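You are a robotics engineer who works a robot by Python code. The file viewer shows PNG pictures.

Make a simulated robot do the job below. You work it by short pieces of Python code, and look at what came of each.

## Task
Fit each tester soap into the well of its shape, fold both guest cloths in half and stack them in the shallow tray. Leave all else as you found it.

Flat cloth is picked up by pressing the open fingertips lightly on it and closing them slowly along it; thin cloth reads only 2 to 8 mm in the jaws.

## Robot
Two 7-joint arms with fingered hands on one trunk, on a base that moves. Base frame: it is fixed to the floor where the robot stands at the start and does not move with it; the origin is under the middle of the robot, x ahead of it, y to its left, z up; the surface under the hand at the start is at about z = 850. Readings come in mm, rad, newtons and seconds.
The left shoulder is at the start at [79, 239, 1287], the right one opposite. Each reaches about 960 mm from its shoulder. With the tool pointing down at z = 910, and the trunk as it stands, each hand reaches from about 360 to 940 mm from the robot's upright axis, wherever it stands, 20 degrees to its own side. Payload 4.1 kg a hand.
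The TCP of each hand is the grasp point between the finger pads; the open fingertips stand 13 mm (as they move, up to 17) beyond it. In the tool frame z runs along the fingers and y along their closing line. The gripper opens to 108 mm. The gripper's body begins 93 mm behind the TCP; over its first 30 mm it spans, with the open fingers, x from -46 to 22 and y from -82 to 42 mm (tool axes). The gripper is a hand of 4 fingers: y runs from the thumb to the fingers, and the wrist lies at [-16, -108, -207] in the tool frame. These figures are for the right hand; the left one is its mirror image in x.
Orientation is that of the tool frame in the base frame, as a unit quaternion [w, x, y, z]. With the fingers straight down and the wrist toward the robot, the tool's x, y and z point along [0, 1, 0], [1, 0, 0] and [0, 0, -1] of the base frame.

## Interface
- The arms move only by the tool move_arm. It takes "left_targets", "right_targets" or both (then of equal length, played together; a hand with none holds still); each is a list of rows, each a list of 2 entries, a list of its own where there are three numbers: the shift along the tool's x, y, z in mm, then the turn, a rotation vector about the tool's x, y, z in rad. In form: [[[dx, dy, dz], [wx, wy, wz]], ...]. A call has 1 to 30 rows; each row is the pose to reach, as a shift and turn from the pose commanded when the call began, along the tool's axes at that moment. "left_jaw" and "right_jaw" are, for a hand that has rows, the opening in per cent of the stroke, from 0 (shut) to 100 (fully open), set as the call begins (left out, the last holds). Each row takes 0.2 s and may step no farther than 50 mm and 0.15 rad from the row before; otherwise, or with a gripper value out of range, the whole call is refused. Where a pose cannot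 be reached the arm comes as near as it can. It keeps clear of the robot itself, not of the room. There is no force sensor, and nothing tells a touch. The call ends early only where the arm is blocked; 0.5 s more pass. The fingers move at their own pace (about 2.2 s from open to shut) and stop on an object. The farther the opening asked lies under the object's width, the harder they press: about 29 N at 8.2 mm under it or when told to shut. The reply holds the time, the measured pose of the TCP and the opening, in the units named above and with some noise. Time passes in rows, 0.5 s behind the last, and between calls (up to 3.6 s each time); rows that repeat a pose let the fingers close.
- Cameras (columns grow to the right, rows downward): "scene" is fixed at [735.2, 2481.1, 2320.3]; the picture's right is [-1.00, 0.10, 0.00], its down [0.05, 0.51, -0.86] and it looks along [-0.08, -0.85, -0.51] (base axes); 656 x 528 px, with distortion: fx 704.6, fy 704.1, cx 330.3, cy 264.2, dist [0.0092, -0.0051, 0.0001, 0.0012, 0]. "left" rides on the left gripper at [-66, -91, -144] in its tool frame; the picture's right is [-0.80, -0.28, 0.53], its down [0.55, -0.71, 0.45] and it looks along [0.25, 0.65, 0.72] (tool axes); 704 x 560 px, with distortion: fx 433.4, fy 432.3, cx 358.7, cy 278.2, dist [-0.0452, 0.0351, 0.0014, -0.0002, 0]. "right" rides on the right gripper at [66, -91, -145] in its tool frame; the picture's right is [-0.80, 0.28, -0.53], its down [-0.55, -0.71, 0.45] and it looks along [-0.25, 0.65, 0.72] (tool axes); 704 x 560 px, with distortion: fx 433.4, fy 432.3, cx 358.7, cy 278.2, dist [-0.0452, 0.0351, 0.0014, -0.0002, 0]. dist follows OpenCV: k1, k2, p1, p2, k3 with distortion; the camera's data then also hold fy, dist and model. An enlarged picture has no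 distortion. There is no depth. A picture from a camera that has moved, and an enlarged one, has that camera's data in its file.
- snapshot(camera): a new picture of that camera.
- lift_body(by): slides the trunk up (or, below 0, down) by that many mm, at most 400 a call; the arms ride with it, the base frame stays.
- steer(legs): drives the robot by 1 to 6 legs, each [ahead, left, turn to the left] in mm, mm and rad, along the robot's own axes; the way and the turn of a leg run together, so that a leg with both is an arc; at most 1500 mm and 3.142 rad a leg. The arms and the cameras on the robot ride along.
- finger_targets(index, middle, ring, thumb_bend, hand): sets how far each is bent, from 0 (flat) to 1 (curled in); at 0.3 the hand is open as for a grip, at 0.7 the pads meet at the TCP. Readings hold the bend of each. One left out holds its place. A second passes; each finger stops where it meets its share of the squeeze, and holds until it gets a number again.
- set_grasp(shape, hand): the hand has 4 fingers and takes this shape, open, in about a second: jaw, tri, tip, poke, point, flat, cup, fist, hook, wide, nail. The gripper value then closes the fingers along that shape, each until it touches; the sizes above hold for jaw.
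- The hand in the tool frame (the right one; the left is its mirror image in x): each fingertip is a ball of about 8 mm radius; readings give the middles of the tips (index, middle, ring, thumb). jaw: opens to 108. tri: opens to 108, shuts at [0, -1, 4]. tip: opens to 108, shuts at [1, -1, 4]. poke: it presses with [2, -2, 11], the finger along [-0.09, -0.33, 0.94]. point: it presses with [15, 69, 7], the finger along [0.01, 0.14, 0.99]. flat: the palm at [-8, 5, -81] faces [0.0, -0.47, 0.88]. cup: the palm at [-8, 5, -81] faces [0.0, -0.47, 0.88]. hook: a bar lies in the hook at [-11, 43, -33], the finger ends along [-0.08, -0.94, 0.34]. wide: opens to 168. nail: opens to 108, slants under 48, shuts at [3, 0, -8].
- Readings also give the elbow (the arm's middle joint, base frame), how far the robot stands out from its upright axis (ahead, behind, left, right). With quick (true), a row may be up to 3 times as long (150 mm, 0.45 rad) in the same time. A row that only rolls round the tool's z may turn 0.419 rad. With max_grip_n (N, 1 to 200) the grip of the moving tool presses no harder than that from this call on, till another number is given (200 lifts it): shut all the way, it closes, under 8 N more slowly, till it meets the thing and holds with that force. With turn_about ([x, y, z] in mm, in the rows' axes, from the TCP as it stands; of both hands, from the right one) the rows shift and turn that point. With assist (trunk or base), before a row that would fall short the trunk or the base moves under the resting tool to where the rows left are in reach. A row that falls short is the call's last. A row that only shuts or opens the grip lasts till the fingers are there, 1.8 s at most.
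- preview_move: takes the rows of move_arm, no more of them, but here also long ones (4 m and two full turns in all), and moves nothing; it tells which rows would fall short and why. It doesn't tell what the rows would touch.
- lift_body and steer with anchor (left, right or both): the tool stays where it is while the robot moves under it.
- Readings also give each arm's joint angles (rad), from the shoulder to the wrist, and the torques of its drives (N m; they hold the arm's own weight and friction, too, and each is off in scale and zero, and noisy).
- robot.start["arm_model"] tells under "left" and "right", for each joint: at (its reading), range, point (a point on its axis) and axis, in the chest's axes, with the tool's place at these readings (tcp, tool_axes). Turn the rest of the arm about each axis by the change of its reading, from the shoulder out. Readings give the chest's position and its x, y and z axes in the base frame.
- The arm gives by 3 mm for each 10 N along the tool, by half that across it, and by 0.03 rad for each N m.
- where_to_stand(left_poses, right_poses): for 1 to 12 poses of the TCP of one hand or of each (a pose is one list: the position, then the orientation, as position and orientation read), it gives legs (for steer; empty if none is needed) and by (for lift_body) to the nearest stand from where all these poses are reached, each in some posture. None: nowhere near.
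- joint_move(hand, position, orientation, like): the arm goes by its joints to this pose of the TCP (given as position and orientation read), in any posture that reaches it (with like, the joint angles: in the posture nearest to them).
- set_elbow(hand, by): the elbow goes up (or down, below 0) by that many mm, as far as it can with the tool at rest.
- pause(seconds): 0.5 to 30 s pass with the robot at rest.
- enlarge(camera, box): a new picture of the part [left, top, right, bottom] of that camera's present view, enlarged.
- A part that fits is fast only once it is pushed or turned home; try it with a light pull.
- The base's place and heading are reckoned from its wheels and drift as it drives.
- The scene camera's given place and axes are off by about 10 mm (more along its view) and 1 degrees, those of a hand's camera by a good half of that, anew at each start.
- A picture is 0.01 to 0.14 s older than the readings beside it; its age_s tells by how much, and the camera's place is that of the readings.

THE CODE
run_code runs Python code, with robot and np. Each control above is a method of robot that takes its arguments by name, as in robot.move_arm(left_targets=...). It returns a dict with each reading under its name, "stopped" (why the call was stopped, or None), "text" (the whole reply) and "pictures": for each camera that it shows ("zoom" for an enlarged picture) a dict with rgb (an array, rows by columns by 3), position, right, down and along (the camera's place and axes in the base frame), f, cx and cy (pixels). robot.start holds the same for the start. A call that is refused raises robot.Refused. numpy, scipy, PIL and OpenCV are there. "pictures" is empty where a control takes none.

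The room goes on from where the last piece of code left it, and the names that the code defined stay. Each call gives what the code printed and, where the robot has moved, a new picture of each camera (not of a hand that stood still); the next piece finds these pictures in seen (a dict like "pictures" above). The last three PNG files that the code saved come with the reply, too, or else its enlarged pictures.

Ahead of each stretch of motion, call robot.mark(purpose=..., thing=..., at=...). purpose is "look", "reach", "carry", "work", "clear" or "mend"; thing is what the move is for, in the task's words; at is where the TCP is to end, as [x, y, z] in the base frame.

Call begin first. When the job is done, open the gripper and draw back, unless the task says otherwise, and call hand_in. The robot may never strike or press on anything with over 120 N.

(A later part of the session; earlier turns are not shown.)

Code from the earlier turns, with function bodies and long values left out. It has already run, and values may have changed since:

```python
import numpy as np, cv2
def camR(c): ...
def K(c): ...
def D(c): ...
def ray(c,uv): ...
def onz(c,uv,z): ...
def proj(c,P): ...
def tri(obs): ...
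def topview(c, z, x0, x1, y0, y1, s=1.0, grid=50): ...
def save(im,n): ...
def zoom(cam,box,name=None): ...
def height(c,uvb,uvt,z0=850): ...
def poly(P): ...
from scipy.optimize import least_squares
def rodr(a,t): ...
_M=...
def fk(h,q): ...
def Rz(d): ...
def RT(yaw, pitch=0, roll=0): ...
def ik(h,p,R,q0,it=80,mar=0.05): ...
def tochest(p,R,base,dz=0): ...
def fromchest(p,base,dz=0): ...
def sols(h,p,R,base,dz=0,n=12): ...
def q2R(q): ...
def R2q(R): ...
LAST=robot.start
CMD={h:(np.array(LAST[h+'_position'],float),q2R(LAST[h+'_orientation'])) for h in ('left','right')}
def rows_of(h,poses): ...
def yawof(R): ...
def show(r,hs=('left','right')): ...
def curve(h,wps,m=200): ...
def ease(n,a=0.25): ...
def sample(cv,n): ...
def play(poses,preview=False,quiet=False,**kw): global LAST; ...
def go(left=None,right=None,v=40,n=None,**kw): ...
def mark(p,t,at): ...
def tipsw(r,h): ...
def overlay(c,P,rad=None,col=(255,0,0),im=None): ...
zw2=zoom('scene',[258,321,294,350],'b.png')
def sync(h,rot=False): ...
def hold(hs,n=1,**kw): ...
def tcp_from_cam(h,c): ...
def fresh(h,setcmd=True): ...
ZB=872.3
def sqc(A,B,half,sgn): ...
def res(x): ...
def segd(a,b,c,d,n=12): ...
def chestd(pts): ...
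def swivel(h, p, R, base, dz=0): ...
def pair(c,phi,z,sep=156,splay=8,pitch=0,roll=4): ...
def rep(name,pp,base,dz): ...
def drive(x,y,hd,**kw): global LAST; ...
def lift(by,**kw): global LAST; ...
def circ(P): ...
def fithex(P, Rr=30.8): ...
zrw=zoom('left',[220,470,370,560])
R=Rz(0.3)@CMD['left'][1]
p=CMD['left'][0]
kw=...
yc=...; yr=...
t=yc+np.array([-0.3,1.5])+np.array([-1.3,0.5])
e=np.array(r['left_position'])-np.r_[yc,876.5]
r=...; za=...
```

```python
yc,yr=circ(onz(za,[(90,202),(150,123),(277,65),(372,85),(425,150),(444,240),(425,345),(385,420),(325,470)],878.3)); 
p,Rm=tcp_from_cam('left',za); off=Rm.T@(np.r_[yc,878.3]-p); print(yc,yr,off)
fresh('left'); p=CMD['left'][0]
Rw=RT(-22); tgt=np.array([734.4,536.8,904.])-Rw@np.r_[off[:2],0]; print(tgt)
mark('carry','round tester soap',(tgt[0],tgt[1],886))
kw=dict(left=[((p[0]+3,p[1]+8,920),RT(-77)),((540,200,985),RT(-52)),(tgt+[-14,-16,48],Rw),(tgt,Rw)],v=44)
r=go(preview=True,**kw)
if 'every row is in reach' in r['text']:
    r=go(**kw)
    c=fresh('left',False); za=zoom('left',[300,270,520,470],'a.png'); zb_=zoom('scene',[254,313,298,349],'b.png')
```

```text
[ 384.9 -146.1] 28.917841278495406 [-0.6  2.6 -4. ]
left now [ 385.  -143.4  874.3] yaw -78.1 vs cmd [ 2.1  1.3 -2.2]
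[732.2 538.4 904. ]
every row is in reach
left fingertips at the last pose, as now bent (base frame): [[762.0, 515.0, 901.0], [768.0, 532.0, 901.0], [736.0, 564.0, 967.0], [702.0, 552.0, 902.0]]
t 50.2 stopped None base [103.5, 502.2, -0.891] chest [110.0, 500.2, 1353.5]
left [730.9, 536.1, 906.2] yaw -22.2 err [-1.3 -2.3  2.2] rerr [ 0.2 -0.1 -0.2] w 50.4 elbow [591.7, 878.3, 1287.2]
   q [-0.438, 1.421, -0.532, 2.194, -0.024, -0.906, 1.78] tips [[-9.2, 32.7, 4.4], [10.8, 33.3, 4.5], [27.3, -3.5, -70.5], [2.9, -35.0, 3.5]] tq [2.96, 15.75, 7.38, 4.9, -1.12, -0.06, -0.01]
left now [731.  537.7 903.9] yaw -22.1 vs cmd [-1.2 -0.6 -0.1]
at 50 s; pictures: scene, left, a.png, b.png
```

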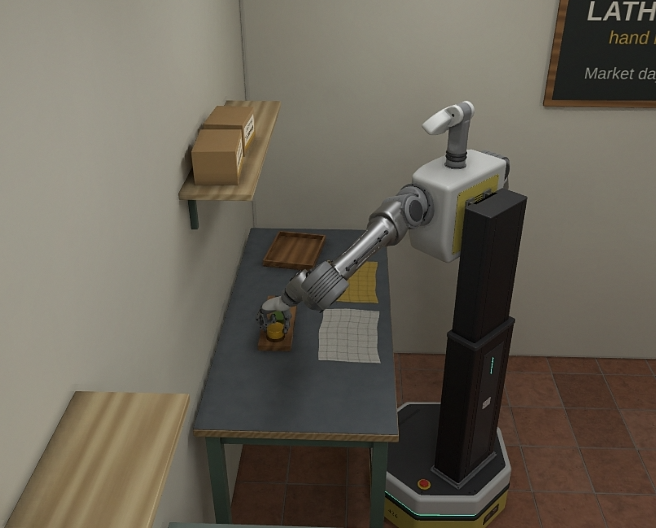

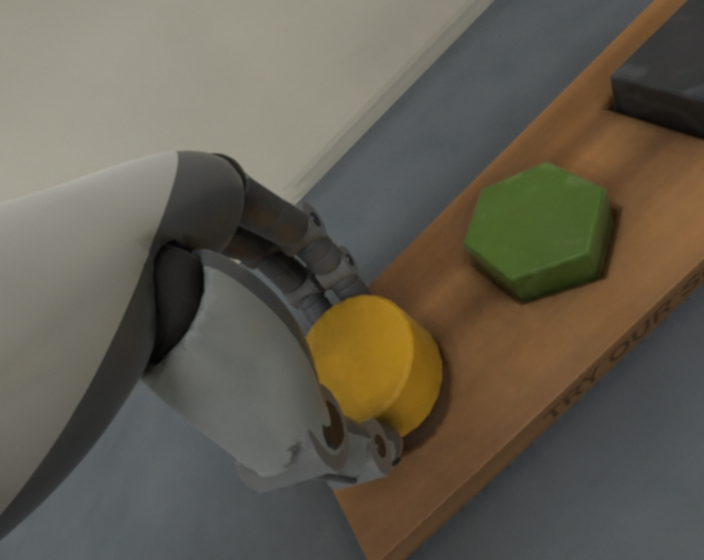

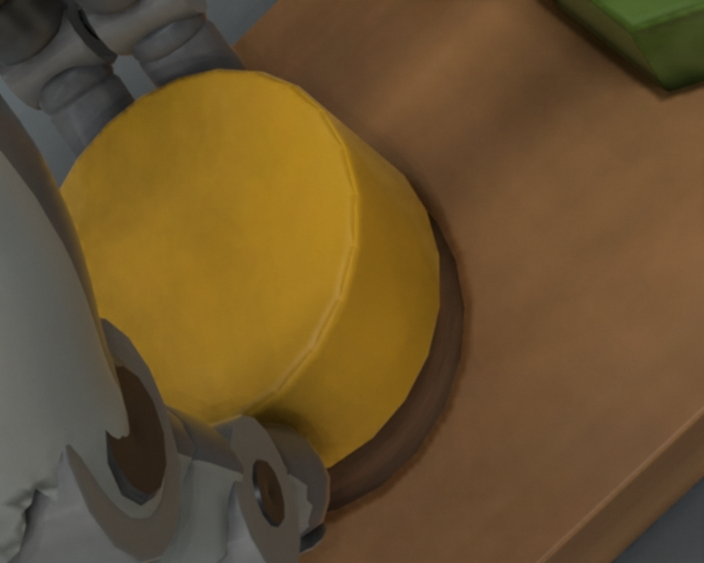

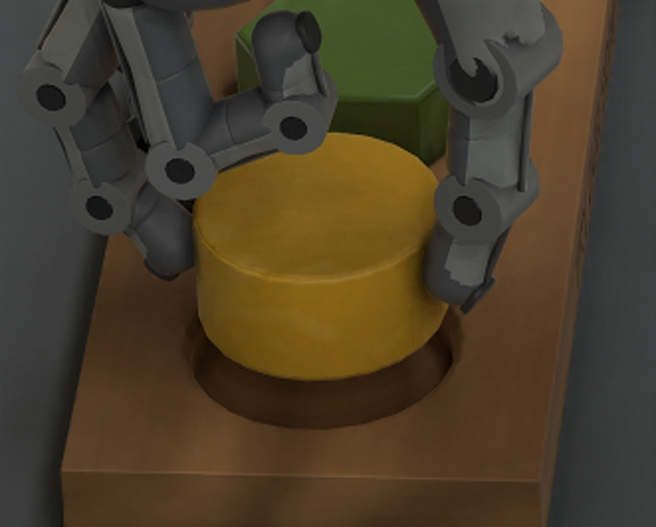

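```python
p,Rm=tcp_from_cam('left',za); zt_=p[2]+4.0
def circR(P,R):
    s=least_squares(lambda x:np.linalg.norm(P[:,:2]-x,axis=1)-R,circ(P)[0]); return s.x,np.abs(s.fun).max()
print('soap',circ(onz(za,[(60,188),(130,102),(215,69),(297,86),(345,143),(360,220),(343,305),(310,365),(275,398)],zt_)))
Pw=onz(za,[(385,141),(430,190),(463,260),(470,335),(450,415),(400,480),(333,515)],ZB); print('well',circ(Pw),circR(Pw,32.6))
print('soap scene',circ(onz(zb_,[(193,208),(228,259),(315,281),(400,260),(436,178),(340,132),(390,143)],zt_)))
print('soap bottom scene',circR(onz(zb_,[(199,315),(235,361),(320,381),(400,362),(440,325)],zt_-28.4),29))
print('well scene',circ(onz(zb_,[(183,352),(205,396),(255,421),(320,430),(390,420),(445,388),(466,345)],ZB)))
print('well scene0',circ(onz(zw2,[(171,283),(205,222),(260,196),(330,188),(410,202),(462,240),(477,280),(440,345),(320,373),(215,348)],ZB)))
```

```text
soap (array([733.1, 535.8]), np.float64(28.676883277202702))
well (array([735.3, 538.8]), np.float64(34.08401032846579)) (array([733.8, 537.8]), np.float64(1.5736208154017817))
soap scene (array([732.9, 532.4]), np.float64(28.991658823216053))
soap bottom scene (array([733. , 532.7]), np.float64(0.33357035696764825))
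well scene (array([732.9, 538.2]), np.float64(33.01937370752052))
well scene0 (array([733.3, 538.1]), np.float64(33.34631888150609))
at 50 s; pictures: none, as the robot has not moved
```

```python
fresh('left')
p=CMD['left'][0]+[0.6,2.8,0]; R=CMD['left'][1]
r=play({'left':[((p[0],p[1],z),R) for z in (902,899,895,891,888,885.3)]})
c=fresh('left',False); za=zoom('left',[300,270,520,470],'a.png'); zb_=zoom('scene',[254,313,298,349],'b.png')
```

```text
left now [731.  537.7 903.9] yaw -22.1 vs cmd [-1.2 -0.6 -0.1]
t 51.9 stopped None base [103.5, 502.2, -0.891] chest [109.8, 500.2, 1353.5]
left [733.1, 539.4, 886.8] yaw -22.2 err [ 1.5 -1.1  1.5] rerr [ 0.2 -0.1 -0.2] w 50.4 elbow [584.2, 879.4, 1270.9]
   q [-0.424, 1.372, -0.552, 2.143, -0.045, -0.885, 1.761] tips [[-9.2, 32.7, 4.4], [10.8, 33.3, 4.5], [27.3, -3.5, -70.5], [2.9, -35.0, 3.5]] tq [3.24, 15.47, 7.46, 4.36, -1.2, -0.1, 0.03]
left now [735.1 540.  886.6] yaw -22.3 vs cmd [ 3.6 -0.5  1.3]
at 52 s; pictures: scene, left, a.png, b.png
```

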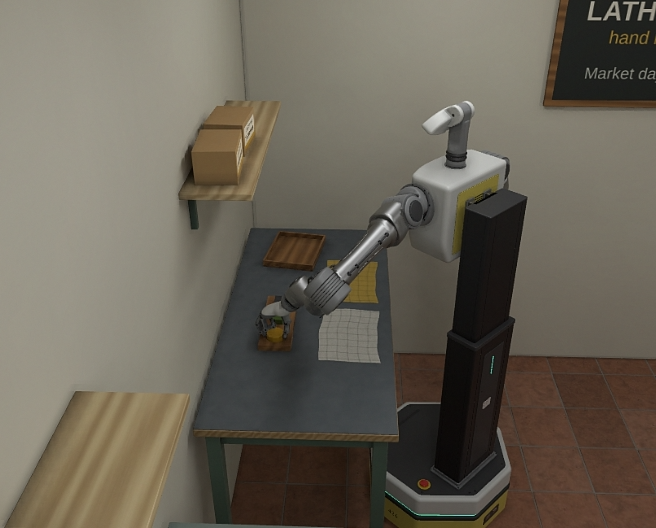

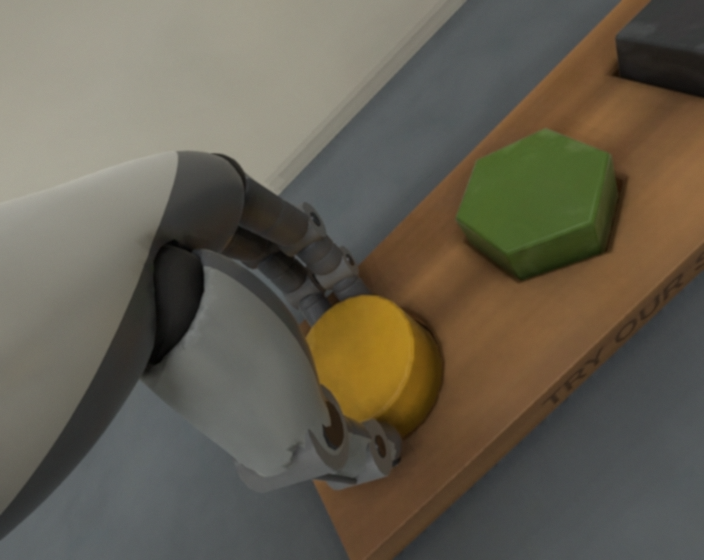

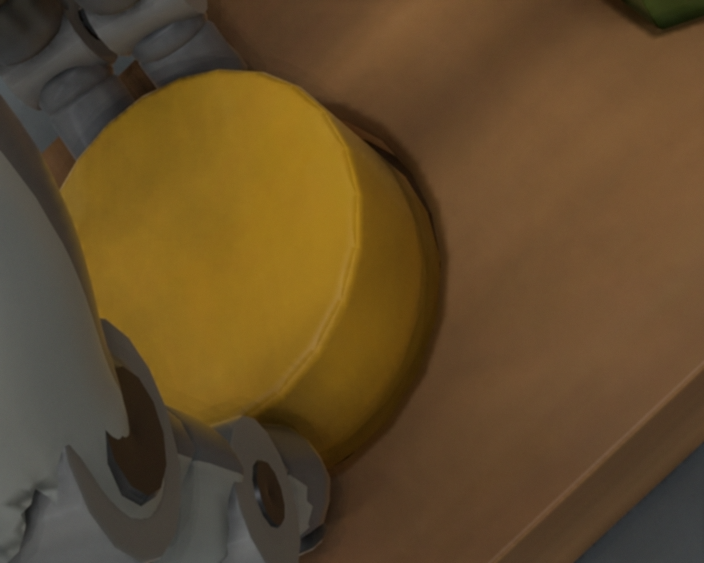

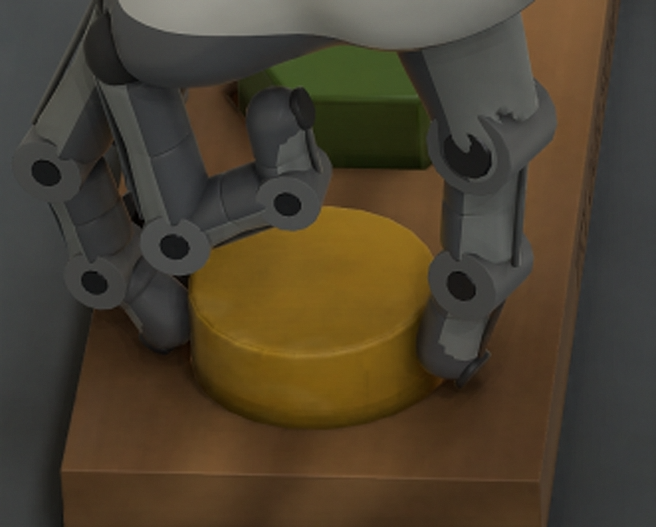

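```python
mark('clear','round tester soap',(728,533,940))
r=hold(['left'],1,left_jaw=72,quiet=True)
fresh('right')
p=CMD['left'][0]
def PP(c,phi,z,**k):
    a=dict(sep=156,splay=6,pitch=1,roll=2.5); a.update(k); return pair(c,phi,z,**a)
pre=PP((435,175),-9,915); pre2=PP((437,178),-9,960)
kw=dict(left=[((p[0]-4,p[1]-5,940),RT(-24)),((625,330,985),RT(-70)),pre2['left'],pre['left']],right=[((250,20,1010),RT(-75)),pre2['right'],pre['right']],v=42)
r=go(preview=True,**kw)
for z in (864,): 
    q=PP((435,175),-9,z); print(robot.where_to_stand(left_poses=[list(q['left'][0])+R2q(q['left'][1])],right_poses=[list(q['right'][0])+R2q(q['right'][1])])['text'])
```

```text
right now [  95.8  -91.5 1031.2] yaw -68.2 vs cmd [0.8 3.5 1.2]
right hand would fall short: row 15, 16 (row 15: joint 6, 7 at its end (1 is at the shoulder); short by 13.0 mm and 0.035 rad; another posture of the arm reaches the last pose; with assist the robot looks for a place from which the rows are in reach)
left fingertips at the last pose, as now bent (base frame): [[491.0, 121.0, 913.0], [510.0, 114.0, 912.0], [543.0, 162.0, 975.0], [530.0, 206.0, 912.0]]
right fingertips at the last pose, as now bent (base frame): [[364.0, 123.0, 912.0], [345.0, 123.0, 911.0], [327.0, 125.0, 914.0], [355.0, 246.0, 911.0]]
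legs: [[0.0, -75.0, 0.0]]
by: 0.0
at 53 s; pictures: scene, left
```

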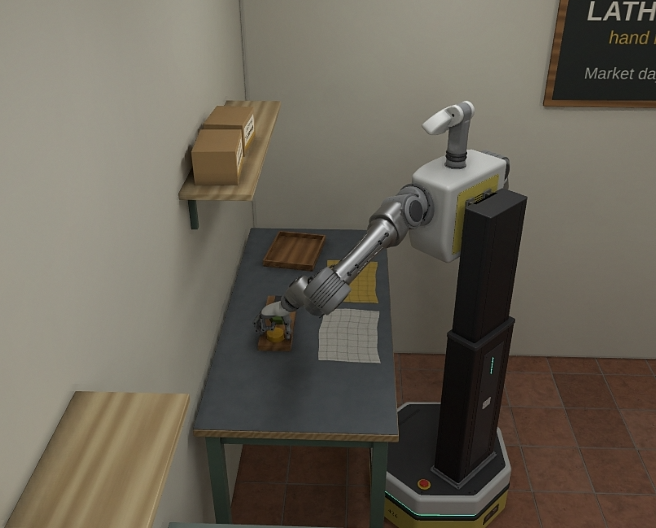

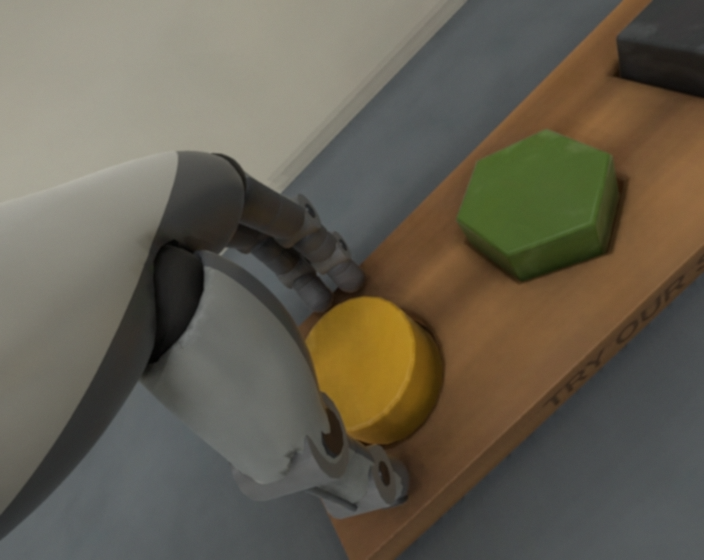

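```python
np.set_printoptions(precision=2,suppress=True,linewidth=170)
def basenow(): b=LAST['robot x, y, heading']; return (b[0],b[1],np.degrees(b[2]))
def manifold(h,p,R,base,dz,n=30):
    S=sols(h,p,R,base,dz,n); S.sort(key=lambda s:s[1][2]); last=-1e9
    for q,E in S:
        if E[2]-last>30 and q[5]<0: print('   ',q,'elbow',E.round(0),'chestd %.0f'%chestd(fk(h,q)[2])); last=E[2]
B=basenow()
print(LAST['right_joint angles'])
for z in (864,1030):
    q=PP((435,175),-9,z); print(z); manifold('right',*q['right'],B,70)
B2=(150,600,-60)
for z in (864,1030):
    q=PP((435,175),-9,z); print(B2,z); manifold('right',*q['right'],B2,70)
```

```text
[0.019, 0.347, 0.052, 2.443, 0.143, -1.847, 0.436]
864
    [ 0.1   0.   -1.09  1.79 -0.6  -1.92  1.67] elbow [ 19. 275. 974.] chestd 86
    [-0.26 -0.34 -0.76  1.71 -1.04 -1.51  1.29] elbow [  43.  438. 1004.] chestd 6
    [ 1.08  0.26 -1.92  2.04  0.64 -1.93  2.95] elbow [ 175.   18. 1170.] chestd 188
    [ 1.53  0.07 -2.25  2.08  0.96 -1.5  -2.95] elbow [ 288.   61. 1309.] chestd 188
1030
    [ 1.95  0.21 -2.05  2.39  1.25 -1.43 -2.95] elbow [ 284.   71. 1485.] chestd 185
(150, 600, -60) 864
    [ 0.08 -0.   -0.9   1.78 -0.6  -1.71  1.39] elbow [ 30. 388. 974.] chestd 86
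    [ 1.72  0.03 -2.49  2.05  0.84 -1.17 -2.95] elbow [ 286.  152. 1372.] chestd 210
(150, 600, -60) 1030
    [ 0.15 -0.31 -0.72  2.02 -0.85 -1.96  0.9 ] elbow [ 136.  426. 1002.] chestd 14
    [ 1.36  0.51 -1.71  2.36  0.84 -1.95  2.75] elbow [ 119.   46. 1303.] chestd 234
    [ 2.23  0.12 -2.42  2.36  1.01 -0.96 -2.95] elbow [ 278.  214. 1561.] chestd 169
at 53 s; pictures: none, as the robot has not moved
```

```python
def nullscan(h,p,R,base,dz,q0):
    pc,Rc=tochest(p,R,base,dz); m=_M[h]; keep=m['rg'].copy(); m['rg']=keep+np.array([-1,1.])*1.0
    try:
        q,ok=ik(h,pc,Rc,q0,100)
        if not ok: return []
        out=[q]
        for sg in (1,-1):
            qq=q.copy(); prev=None
            for k in range(14):
                P,Rr,pts,axs=fk(h,qq); J=np.r_[np.cross(axs,P-pts).T/300,axs.T]; nv=np.linalg.svd(J)[2][-1]
                nv=nv*(sg*np.sign(nv[2]) if prev is None else np.sign(nv@prev)); prev=nv
                qq,ok=ik(h,pc,Rc,qq+0.25*nv,10)
                if not ok: break
                out.append(qq.copy()) if sg==1 else out.insert(0,qq.copy())
    finally: m['rg']=keep
    return out
def margin(h,q,base,dz):
    rg=_M[h]['rg']; pts=fk(h,q)[2]; E=fromchest(pts[3],base,dz)
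    return min(np.minimum(q-rg[:,0],rg[:,1]-q).min()*200,chestd(pts)-55,E[2]-925)
def best(h,p,R,base,dz):
    S=nullscan(h,p,R,base,dz,[0.3,0.2,-0.5,1.8,0,-1.6,0.8])
    if not S: return -999,None,''
    ms=np.array([margin(h,q,base,dz) for q in S]); return ms.max(),S[ms.argmax()],''.join('#' if v>20 else '+' if v>0 else '.' for v in ms)
def PP(c,phi,z,**k):
    a=dict(sep=158,splay=0,pitch=1,roll=5); a.update(k); return pair(c,phi,z,**a)
for b in [(103.5,502,-51),(150,600,-60),(200,620,-65),(230,600,-60),(230,620,-70),(180,660,-55),(180,660,-65),(150,700,-55)]:
  for dz in (70,140):
    s=str(b)+str(dz)
    for nm,q in (('pick',PP((435,175),-9,864)),('up',PP((440,150),0,1030,pitch=20))):
        for h in ('right','left'):
            m_,qq,pat=best(h,*q[h],b,dz); s+=' | %s %s %4.0f %s'%(nm,h[0],m_,pat if h=='right' else '')
    print(s)
```

```text
(103.5, 502, -51)70 | pick r   12 ............++............... | pick l  127  | up r    2 ..............+.............. | up l   80 
(103.5, 502, -51)140 | pick r   33 ....++++++###+............... | pick l  160  | up r   14 .............++.............. | up l  109 
(150, 600, -60)70 | pick r   37 ...###+++++###+.............. | pick l  138  | up r   27 .+...........+#+............. | up l   86 
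(150, 600, -60)140 | pick r   62 ...+##########+.............. | pick l  177  | up r   50 ..+........+###+............. | up l  114 
(200, 620, -65)70 | pick r   48 ..+############.............. | pick l  133  | up r   39 .++.........+##+............. | up l   71 
(200, 620, -65)140 | pick r   73 ...############.............. | pick l  168  | up r   65 ..++.....++####+............. | up l   98 
(230, 600, -60)70 | pick r   45 ...##++++++####+............. | pick l  127  | up r   34 .............+#+............. | up l   65 
(230, 600, -60)140 | pick r   82 ...+###########+............. | pick l  163  | up r   50 ..........++####+............ | up l   95 
(230, 620, -70)70 | pick r   54 ..+############+............. | pick l  118  | up r   40 .++.........+##+............. | up l   54 
(230, 620, -70)140 | pick r   80 ...############+............. | pick l  156  | up r   66 .+#++...++######............. | up l   84 
(180, 660, -55)70 | pick r   53 ..+############+............. | pick l  175  | up r   43 .++.........+###+............ | up l  118 
(180, 660, -55)140 | pick r   84 ...############+............. | pick l  179  | up r   64 .++++....++#####+............ | up l  146 
(180, 660, -65)70 | pick r   64 ..+###########+.............. | pick l  153  | up r   42 .+#++......++##+............. | up l   94 
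(180, 660, -65)140 | pick r   82 ..+###########+.............. | pick l  189  | up r   67 .+###+++++#####+............. | up l  123 
(150, 700, -55)70 | pick r   66 ..+############+............. | pick l  187  | up r   53 .###++.....+####+............ | up l  146 
(150, 700, -55)140 | pick r   83 ..+############+............. | pick l  168  | up r   71 .+####+++#######+............ | up l  174
at 53 s; pictures: none, as the robot has not moved
```

```python
mark('clear','round tester soap',(735,540,951))
r=lift(65); show(r)
def rebase(pose,bfrom,bto):
    # the pose that, held by the robot at bto, becomes `pose` once it stands at bfrom
    Rr=Rz(bto[2]-bfrom[2]); return (Rr@(np.array(pose[0])-[bfrom[0],bfrom[1],0])+[bto[0],bto[1],0],Rr@pose[1])
B=basenow(); BY=(175,640,-60)
pre={h:rebase(v,BY,B) for h,v in PP((435,175),-9,925).items()}; print({h:v[0] for h,v in pre.items()})
kw=dict(left=[((640,330,985),RT(-55)),pre['left']],right=[((200,-40,1000),RT(-75)),pre['right']],v=44)
r=go(preview=True,**kw)
```

```text
t 54.8 stopped None base [103.5, 502.2, -0.891] chest [110.2, 500.4, 1419.6]
left [733.9, 539.2, 951.7] yaw -22.2 err [0. 0. 0.] rerr [ 0.16 -0.03 -0.17] w 79.2 elbow [587.3, 875.4, 1336.1]
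   q [-0.415, 1.375, -0.564, 2.138, -0.051, -0.881, 1.77] tips [[-9.4, 45.9, 4.0], [9.8, 47.0, 3.6], [28.0, -8.0, -60.7], [5.0, -46.9, 3.2]] tq [2.53, 15.5, 7.25, 4.68, -0.98, -0.1, 0.04]
right [97.2, -90.8, 1096.1] yaw -68.2 err [0. 0. 0.] rerr [ 0.    0.   -0.21] w 108.0 elbow [-112.6, 185.1, 1060.9]
   q [0.016, 0.344, 0.052, 2.442, 0.14, -1.841, 0.435] tips [[9.1, 60.8, 3.9], [-9.6, 61.7, 3.5], [-28.0, 62.0, 0.1], [-6.8, -61.2, 2.8]] tq [7.62, 7.24, 4.09, 7.21, -0.69, 0.59, 0.21]
{'left': array([511.67,  83.24, 925.  ]), 'right': array([353.67,  83.38, 925.  ])}
every row is in reach
left fingertips at the last pose, as now bent (base frame): [[500.0, 38.0, 922.0], [520.0, 37.0, 920.0], [542.0, 93.0, 982.0], [515.0, 131.0, 920.0]]
right fingertips at the last pose, as now bent (base frame): [[362.0, 19.0, 923.0], [343.0, 18.0, 921.0], [325.0, 18.0, 923.0], [347.0, 141.0, 921.0]]
at 55 s; pictures: scene, right, left
```

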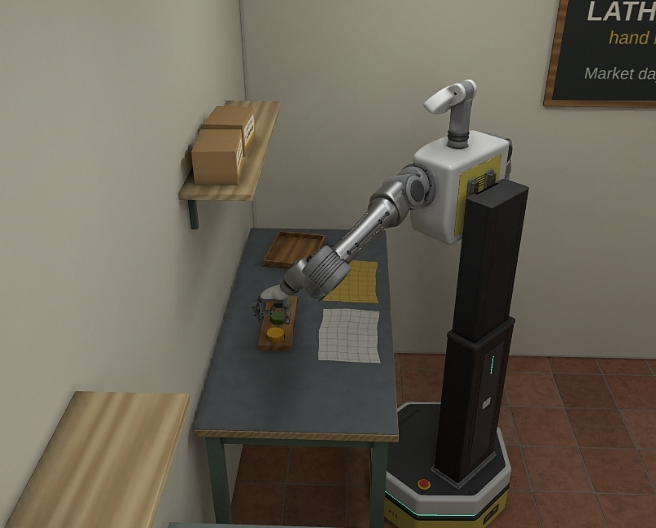

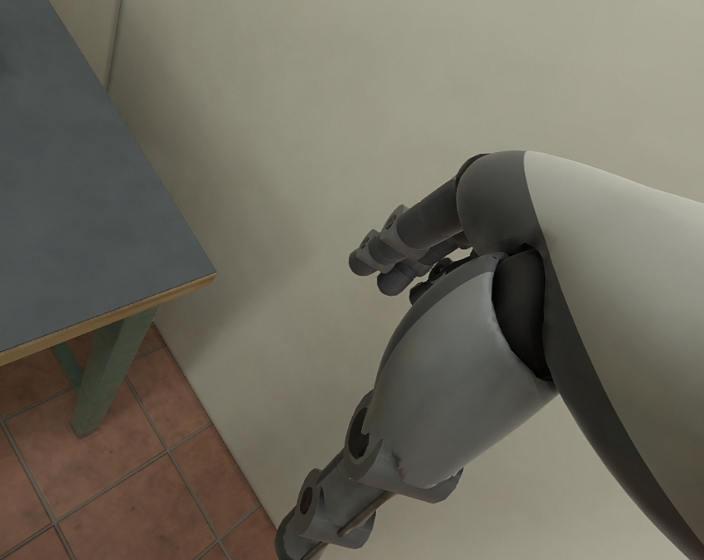

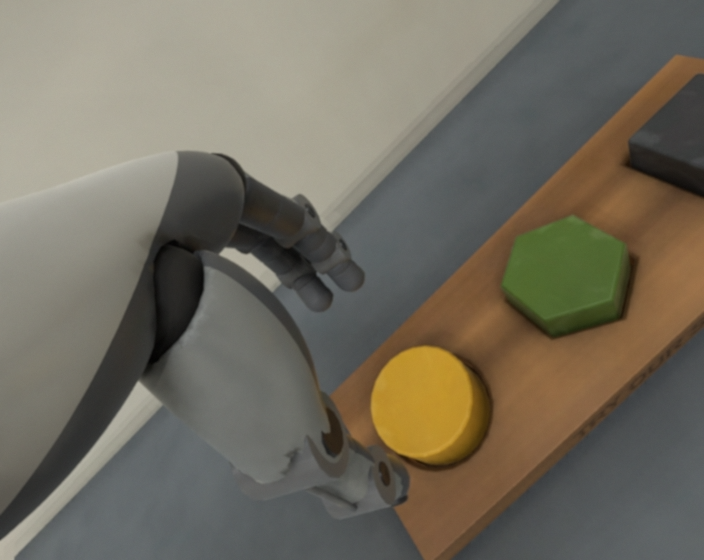

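```python
seq=[PP((435,175),-9,862),PP((435,175),-9,930,pitch=5),PP((438,160),-5,1030,pitch=18),PP((460,140),25,1040,pitch=18)]
pl={h:kw[h]+[rebase(s[h],BY,B) for s in seq] for h in ('left','right')}
r=play(pl,preview=True)
if 'every row is in reach' in r['text']:
    mark('reach','yellow guest cloth',(357,187,863))
    r=robot.set_grasp(shape='tri',hand='right')
    r=go(left_jaw=45,right_jaw=45,**kw)
    r=drive(*BY)
```

```text
every row is in reach
left fingertips at the last pose, as now bent (base frame): [[543.0, 55.0, 1051.0], [560.0, 65.0, 1049.0], [539.0, 137.0, 1091.0], [507.0, 137.0, 1021.0]]
right fingertips at the last pose, as now bent (base frame): [[436.0, -39.0, 1056.0], [421.0, -51.0, 1054.0], [406.0, -60.0, 1057.0], [359.0, 49.0, 1019.0]]
t 59.8 stopped None base [103.5, 502.1, -0.891] chest [111.9, 498.6, 1418.5]
left [511.1, 82.8, 924.0] yaw -90.0 err [-0.57 -0.44 -1.  ] rerr [0.08 0.04 0.09] w 48.3 elbow [638.9, 518.4, 1186.3]
   q [0.663, 0.667, -1.23, 1.789, 0.475, -0.803, 0.754] tips [[-8.7, 31.7, 3.8], [8.8, 31.9, 3.9], [27.2, -8.0, -59.5], [3.3, -31.7, 2.8]] tq [17.27, 6.17, 8.57, 6.13, -1.15, 0.76, 0.01]
right [351.0, 78.8, 923.4] yaw -90.5 err [-2.67 -4.58 -1.6 ] rerr [-0.12  0.07 -0.46] w 49.8 elbow [-0.9, 259.4, 1040.2]
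   q [0.075, 0.054, -0.817, 1.805, -0.578, -1.674, 1.452] tips [[10.6, 30.9, 4.1], [-10.1, 31.4, 3.9], [-27.3, -7.7, -59.8], [-2.9, -33.6, 2.5]] tq [7.51, -4.69, 1.9, 8.97, -1.28, 0.24, 0.13]
leg [-73.28 137.14] -0.15619755119659762
t 61.8 stopped None base [184.9, 643.8, -1.042] chest [187.6, 636.9, 1419.6]
left [520.8, 168.1, 922.4] yaw -99.0 err [0. 0. 0.] rerr [ 0.14 -0.03 -0.33] w 48.3 elbow [714.6, 576.9, 1184.7]
   q [0.667, 0.667, -1.234, 1.785, 0.48, -0.794, 0.745] tips [[-8.7, 31.7, 3.8], [8.8, 31.9, 3.9], [27.2, -8.0, -59.5], [3.3, -31.7, 2.8]] tq [18.18, 5.25, 8.42, 5.73, -1.05, 0.78, -0.03]
right [361.8, 186.0, 923.4] yaw -99.0 err [0. 0. 0.] rerr [ 0.02  0.09 -0.3 ] w 49.8 elbow [39.7, 416.6, 1040.6]
   q [0.077, 0.054, -0.813, 1.805, -0.572, -1.674, 1.45] tips [[10.6, 30.9, 4.1], [-10.1, 31.4, 3.9], [-27.3, -7.7, -59.8], [-2.9, -33.6, 2.5]] tq [8.48, -4.88, 1.97, 8.54, -1.33, 0.18, 0.11]
at 62 s; pictures: scene, right, left
```

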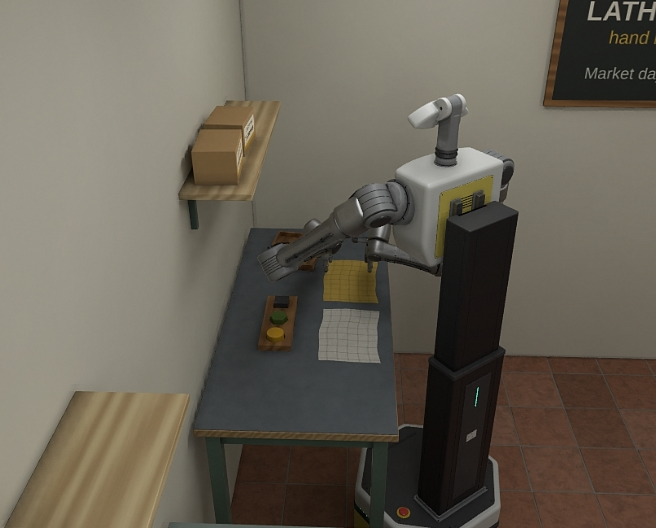

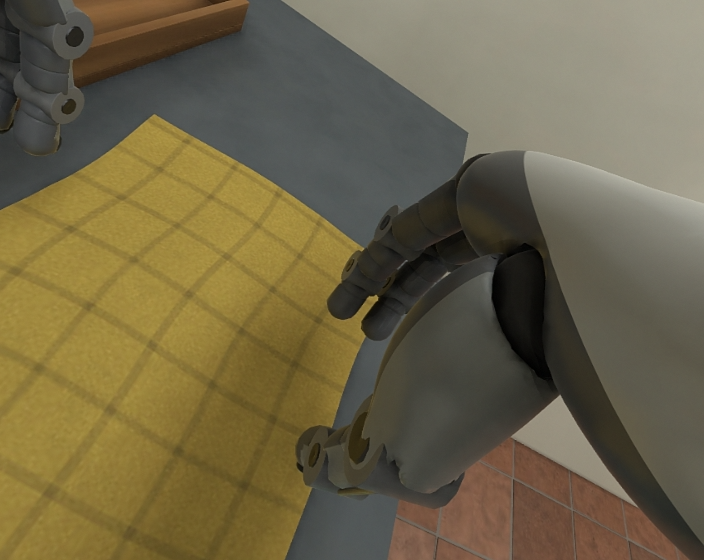

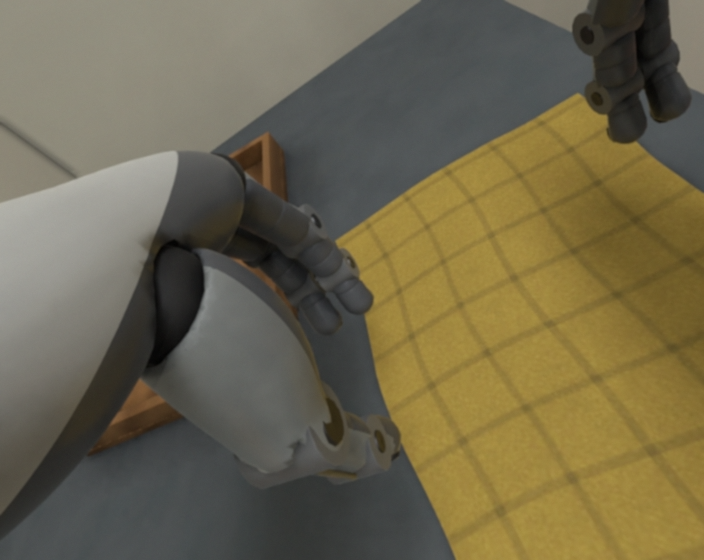

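```python
cl=fresh('left'); cr=fresh('right')
def marks(im,P,x1,y1,s,col=(0,0,255),rad=8):
    for p in np.array(P).reshape(-1,3): cv2.circle(im,(int(round((y1-p[1])*s)),int(round((x1-p[0])*s))),int(rad*s),col,1)
    return im
TT=np.r_[tipsw(LAST,'left')[[0,1,3]],tipsw(LAST,'right')[[0,1,3]]]; print(TT)
save(marks(topview(cl,852,280,600,-20,360,2.2),TT,600,360,2.2),'a.png')
save(marks(topview(cr,852,280,600,-20,360,2.2),TT,600,360,2.2),'b.png')
zs_=zoom('scene',[305,235,395,307]); save(overlay(zs_,TT,8),'c.png')
```

```text
left now [522.03 167.17 924.08] yaw -99.0 vs cmd [ 1.23 -0.93  1.68]
right now [362.18 186.37 922.87] yaw -99.0 vs cmd [ 0.38  0.37 -0.53]
[[506.93 138.16 919.84]
 [524.1  135.21 918.23]
 [528.78 198.88 918.85]
 [367.74 153.72 920.76]
 [347.27 156.43 919.2 ]
 [364.4  219.55 920.08]]
at 62 s; pictures: a.png, b.png, c.png
```

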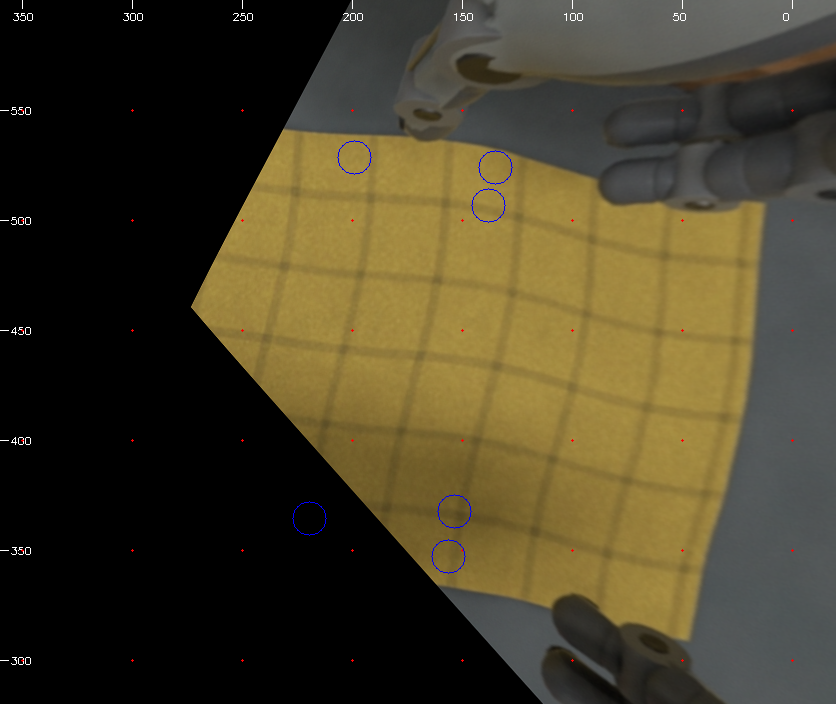

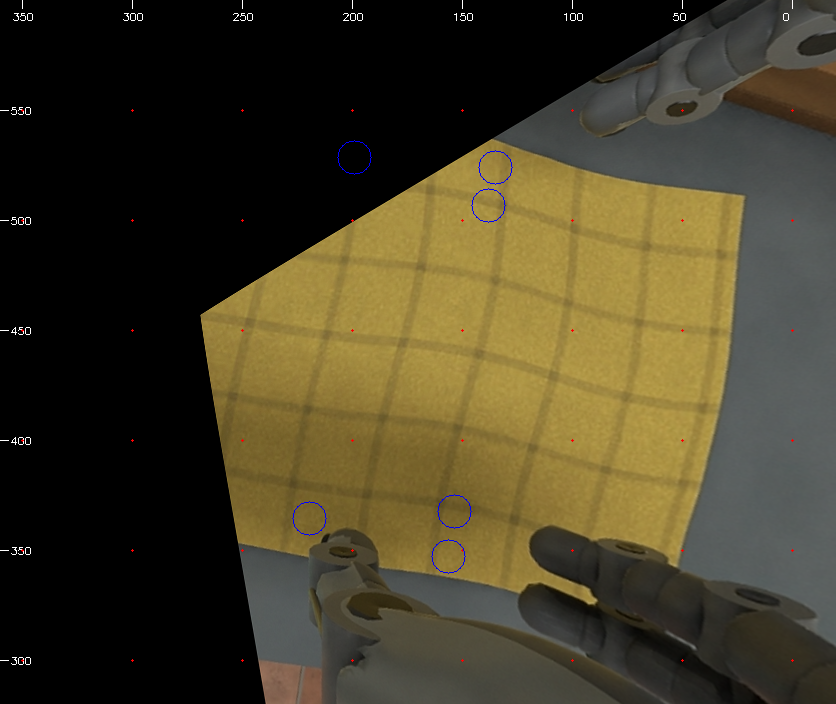

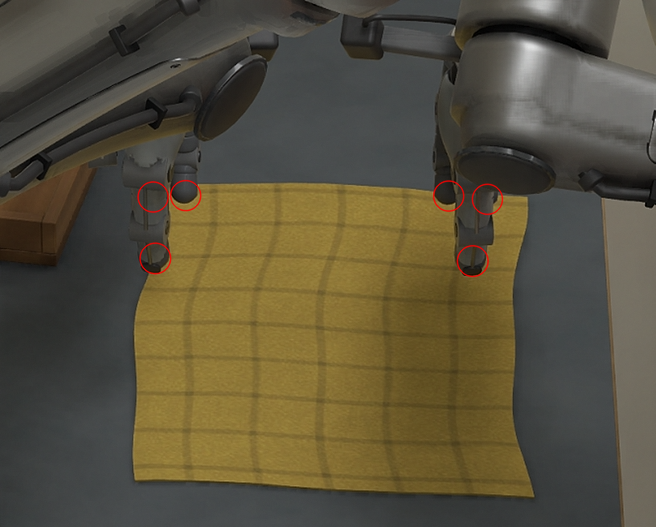

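```python
def jac_force(h,r,r0):
    q=np.array(r[h+'_joint angles']); P,Rr,pts,axs=fk(h,q); J=np.cross(axs,P-pts)/1000
    dt=np.array(r[h+'_joint torques'])-np.array(r0[h+'_joint torques']); return dt,np.linalg.lstsq(J,-dt,rcond=None)[0],J[:,2]
r0=LAST; YC=(438.5,173.6)
ps=[PP(YC,-9,z,sep=152,roll=4) for z in (908,890,877,869,865,862)]
r=play({h:[p[h] for p in ps] for h in ('left','right')})
for h in ('left','right'): print(h,jac_force(h,r,r0))
cl=fresh('left',False); cr=fresh('right',False)
za=zoom('left',[280,250,480,510],'a.png'); zb_=zoom('right',[230,250,430,510],'b.png'); zs_=zoom('scene',[315,250,385,306],'c.png')
```

```text
t 63.3 stopped None base [184.9, 643.7, -1.042] chest [186.6, 636.0, 1421.2]
left [511.1, 160.6, 864.8] yaw -99.2 err [-2.46 -1.11  2.8 ] rerr [ 0.09 -0.18 -0.15] w 48.3 elbow [680.3, 572.0, 1156.5]
   q [0.613, 0.565, -1.253, 1.607, 0.403, -0.705, 0.716] tips [[-8.7, 31.7, 3.8], [8.8, 31.9, 3.9], [27.2, -8.0, -59.5], [3.3, -31.7, 2.8]] tq [15.31, 3.04, 5.49, 5.69, -0.34, 0.63, 0.02]
right [361.9, 185.9, 863.2] yaw -99.5 err [-1.54  0.41  1.2 ] rerr [-0.15  0.13 -0.45] w 49.7 elbow [32.5, 402.8, 1041.9]
   q [0.094, 0.099, -0.874, 1.644, -0.532, -1.576, 1.602] tips [[10.6, 30.9, 4.1], [-10.1, 31.4, 3.9], [-27.3, -7.7, -59.8], [-3.2, -32.5, 3.0]] tq [7.85, -4.11, 2.3, 8.2, -0.94, 0.04, 0.18]
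left (array([-2.87, -2.21, -2.93, -0.04,  0.71, -0.15,  0.05]), array([1.55, 3.19, 5.72]), array([ 0.48, -0.08,  0.35,  0.29, -0.08,  0.1 ,  0.01]))
right (array([-0.63,  0.77,  0.33, -0.34,  0.39, -0.14,  0.07]), array([0.21, 0.93, 0.96]), array([ 0.39, -0.15,  0.06,  0.35, -0.16,  0.03,  0.01]))
left now [512.16 160.6  862.3 ] yaw -99.1 vs cmd [-1.41 -1.11  0.3 ]
right now [361.93 185.49 863.48] yaw -99.5 vs cmd [-1.51  0.    1.48]
at 63 s; pictures: scene, right, left, a.png, b.png, c.png
```

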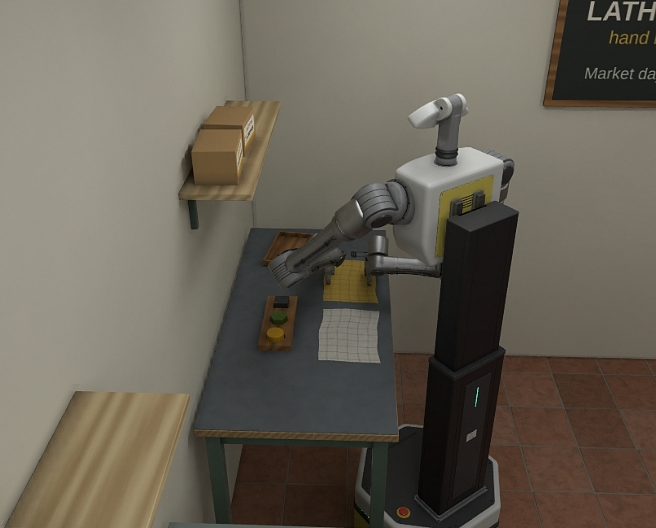

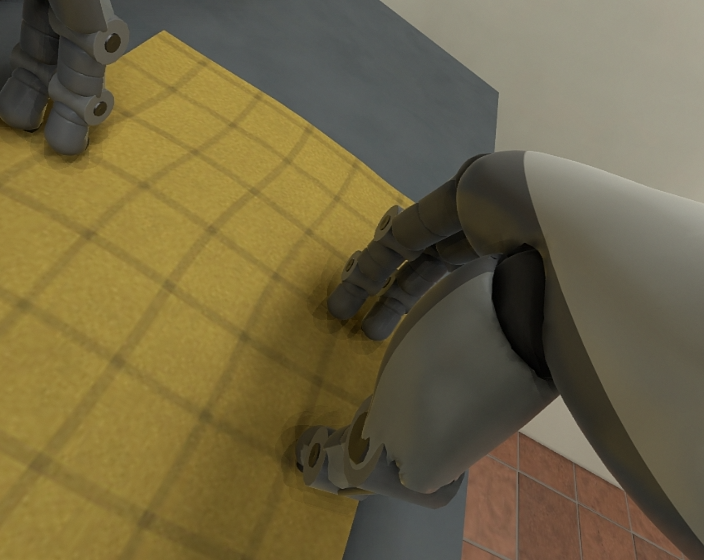

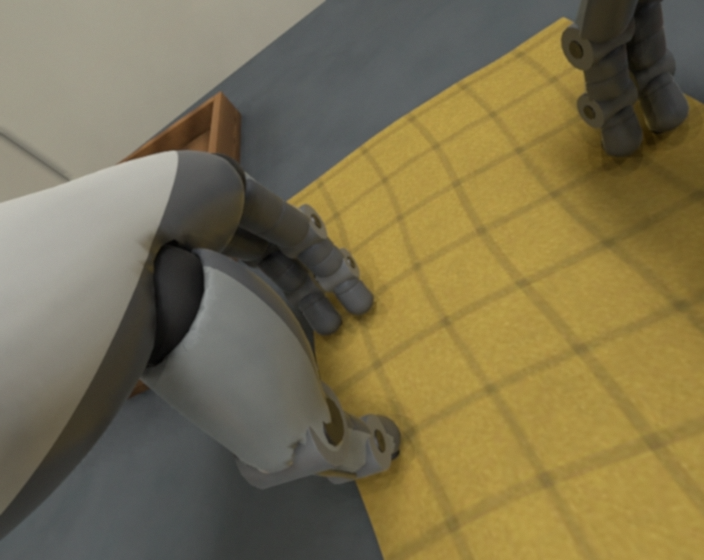

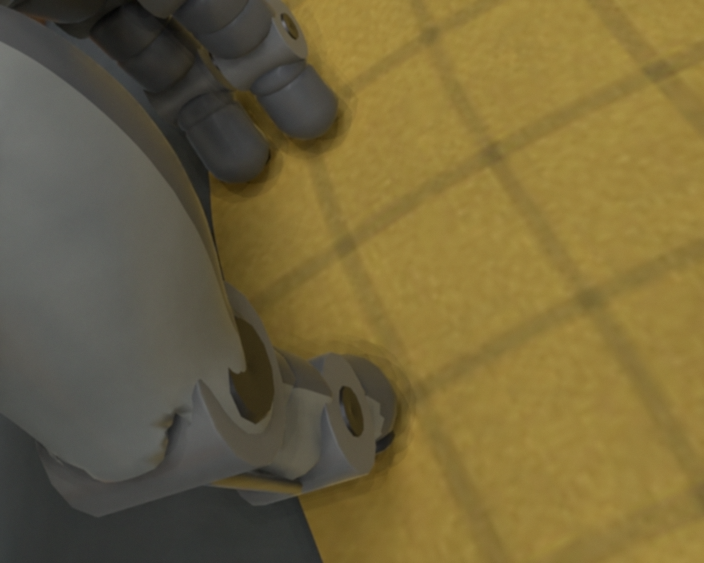

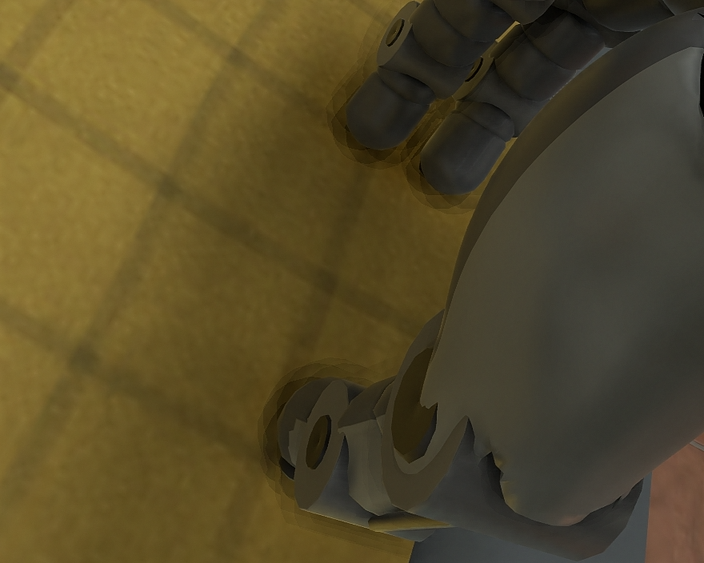

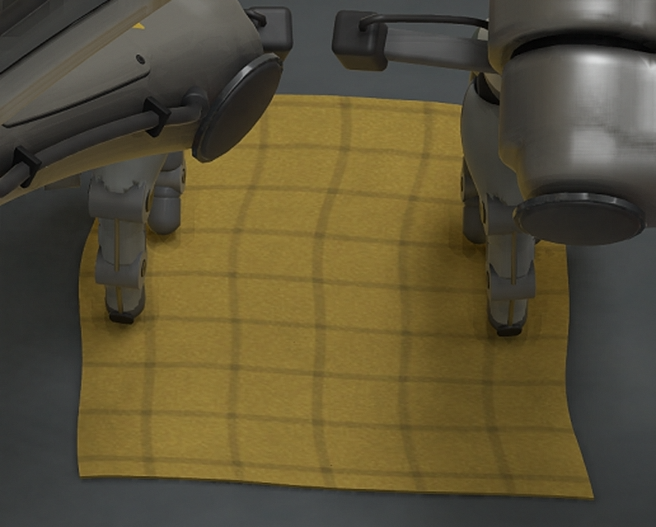

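```python
mark('work','yellow guest cloth',CMD['right'][0])
r=play({'left':[(CMD['left'][0]+[0,0,-0.5],CMD['left'][1])],'right':[(CMD['right'][0]+[0,0,-2],CMD['right'][1])]})
for h in ('left','right'): print(h,jac_force(h,r,r0))
r=hold(['left','right'],1,left_jaw=0,right_jaw=0,max_grip_n=7)
for h in ('left','right'): print(h,jac_force(h,r,r0))
zs_=zoom('scene',[315,250,385,306],'c.png')
```

```text
t 64.0 stopped None base [184.8, 643.7, -1.042] chest [185.2, 637.2, 1421.1]
left [511.1, 160.5, 864.8] yaw -99.0 err [-2.46 -1.21  3.3 ] rerr [ 0.09 -0.18 -0.04] w 48.5 elbow [680.0, 571.8, 1156.0]
   q [0.614, 0.567, -1.255, 1.606, 0.405, -0.703, 0.714] tips [[-8.7, 31.7, 3.8], [8.8, 31.9, 3.9], [27.2, -8.0, -59.5], [3.3, -31.7, 2.8]] tq [14.99, 3.78, 6.22, 5.3, -0.59, 0.57, -0.03]
right [361.4, 184.2, 863.6] yaw -99.7 err [-2.04 -1.29  3.6 ] rerr [-0.03  0.12 -0.68] w 48.4 elbow [28.9, 401.9, 1042.5]
   q [0.096, 0.098, -0.873, 1.642, -0.532, -1.576, 1.6] tips [[10.6, 30.9, 4.1], [-8.4, 31.3, 3.8], [-27.3, -7.7, -59.8], [-2.1, -32.5, 3.4]] tq [5.72, -3.8, 2.1, 6.42, -0.22, -0.12, 0.0]
left (array([-3.19, -1.47, -2.2 , -0.43,  0.46, -0.21,  0.  ]), array([1.28, 2.11, 5.44]), array([ 0.48, -0.07,  0.35,  0.29, -0.08,  0.1 ,  0.01]))
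right (array([-2.76,  1.08,  0.13, -2.12,  1.11, -0.3 , -0.11]), array([0.58, 0.64, 5.76]), array([ 0.39, -0.15,  0.06,  0.35, -0.16,  0.03,  0.01]))
t 64.7 stopped None base [184.8, 643.7, -1.042] chest [186.4, 638.1, 1420.0]
left [511.4, 161.0, 865.1] yaw -99.2 err [-2.16 -0.71  3.6 ] rerr [ 0.11  0.05 -0.15] w 37.5 elbow [680.0, 571.8, 1156.0]
   q [0.614, 0.567, -1.253, 1.606, 0.405, -0.703, 0.714] tips [[-9.7, 23.9, 3.3], [10.0, 26.5, 4.9], [27.2, -8.0, -59.5], [2.3, -29.7, 2.8]] tq [15.58, 3.64, 5.99, 5.21, -0.5, 0.46, -0.03]
right [361.2, 185.5, 864.3] yaw -99.4 err [-2.24  0.01  4.3 ] rerr [ 0.08  0.23 -0.45] w 40.5 elbow [28.9, 401.9, 1042.5]
   q [0.096, 0.098, -0.873, 1.646, -0.529, -1.578, 1.597] tips [[10.4, 24.0, 3.8], [-8.7, 28.6, 3.8], [-27.3, -7.7, -59.8], [-3.7, -30.1, 2.8]] tq [7.23, -3.14, 3.03, 6.77, -0.96, 0.3, 0.23]
left (array([-2.6 , -1.61, -2.43, -0.52,  0.55, -0.32,  0.  ]), array([0.5 , 2.61, 5.86]), array([ 0.49, -0.07,  0.35,  0.29, -0.08,  0.1 ,  0.01]))
right (array([-1.25,  1.74,  1.06, -1.77,  0.37,  0.12,  0.12]), array([-2.28,  1.64,  5.06]), array([ 0.39, -0.15,  0.06,  0.36, -0.16,  0.03,  0.01]))
at 65 s; pictures: scene, right, left, c.png
```

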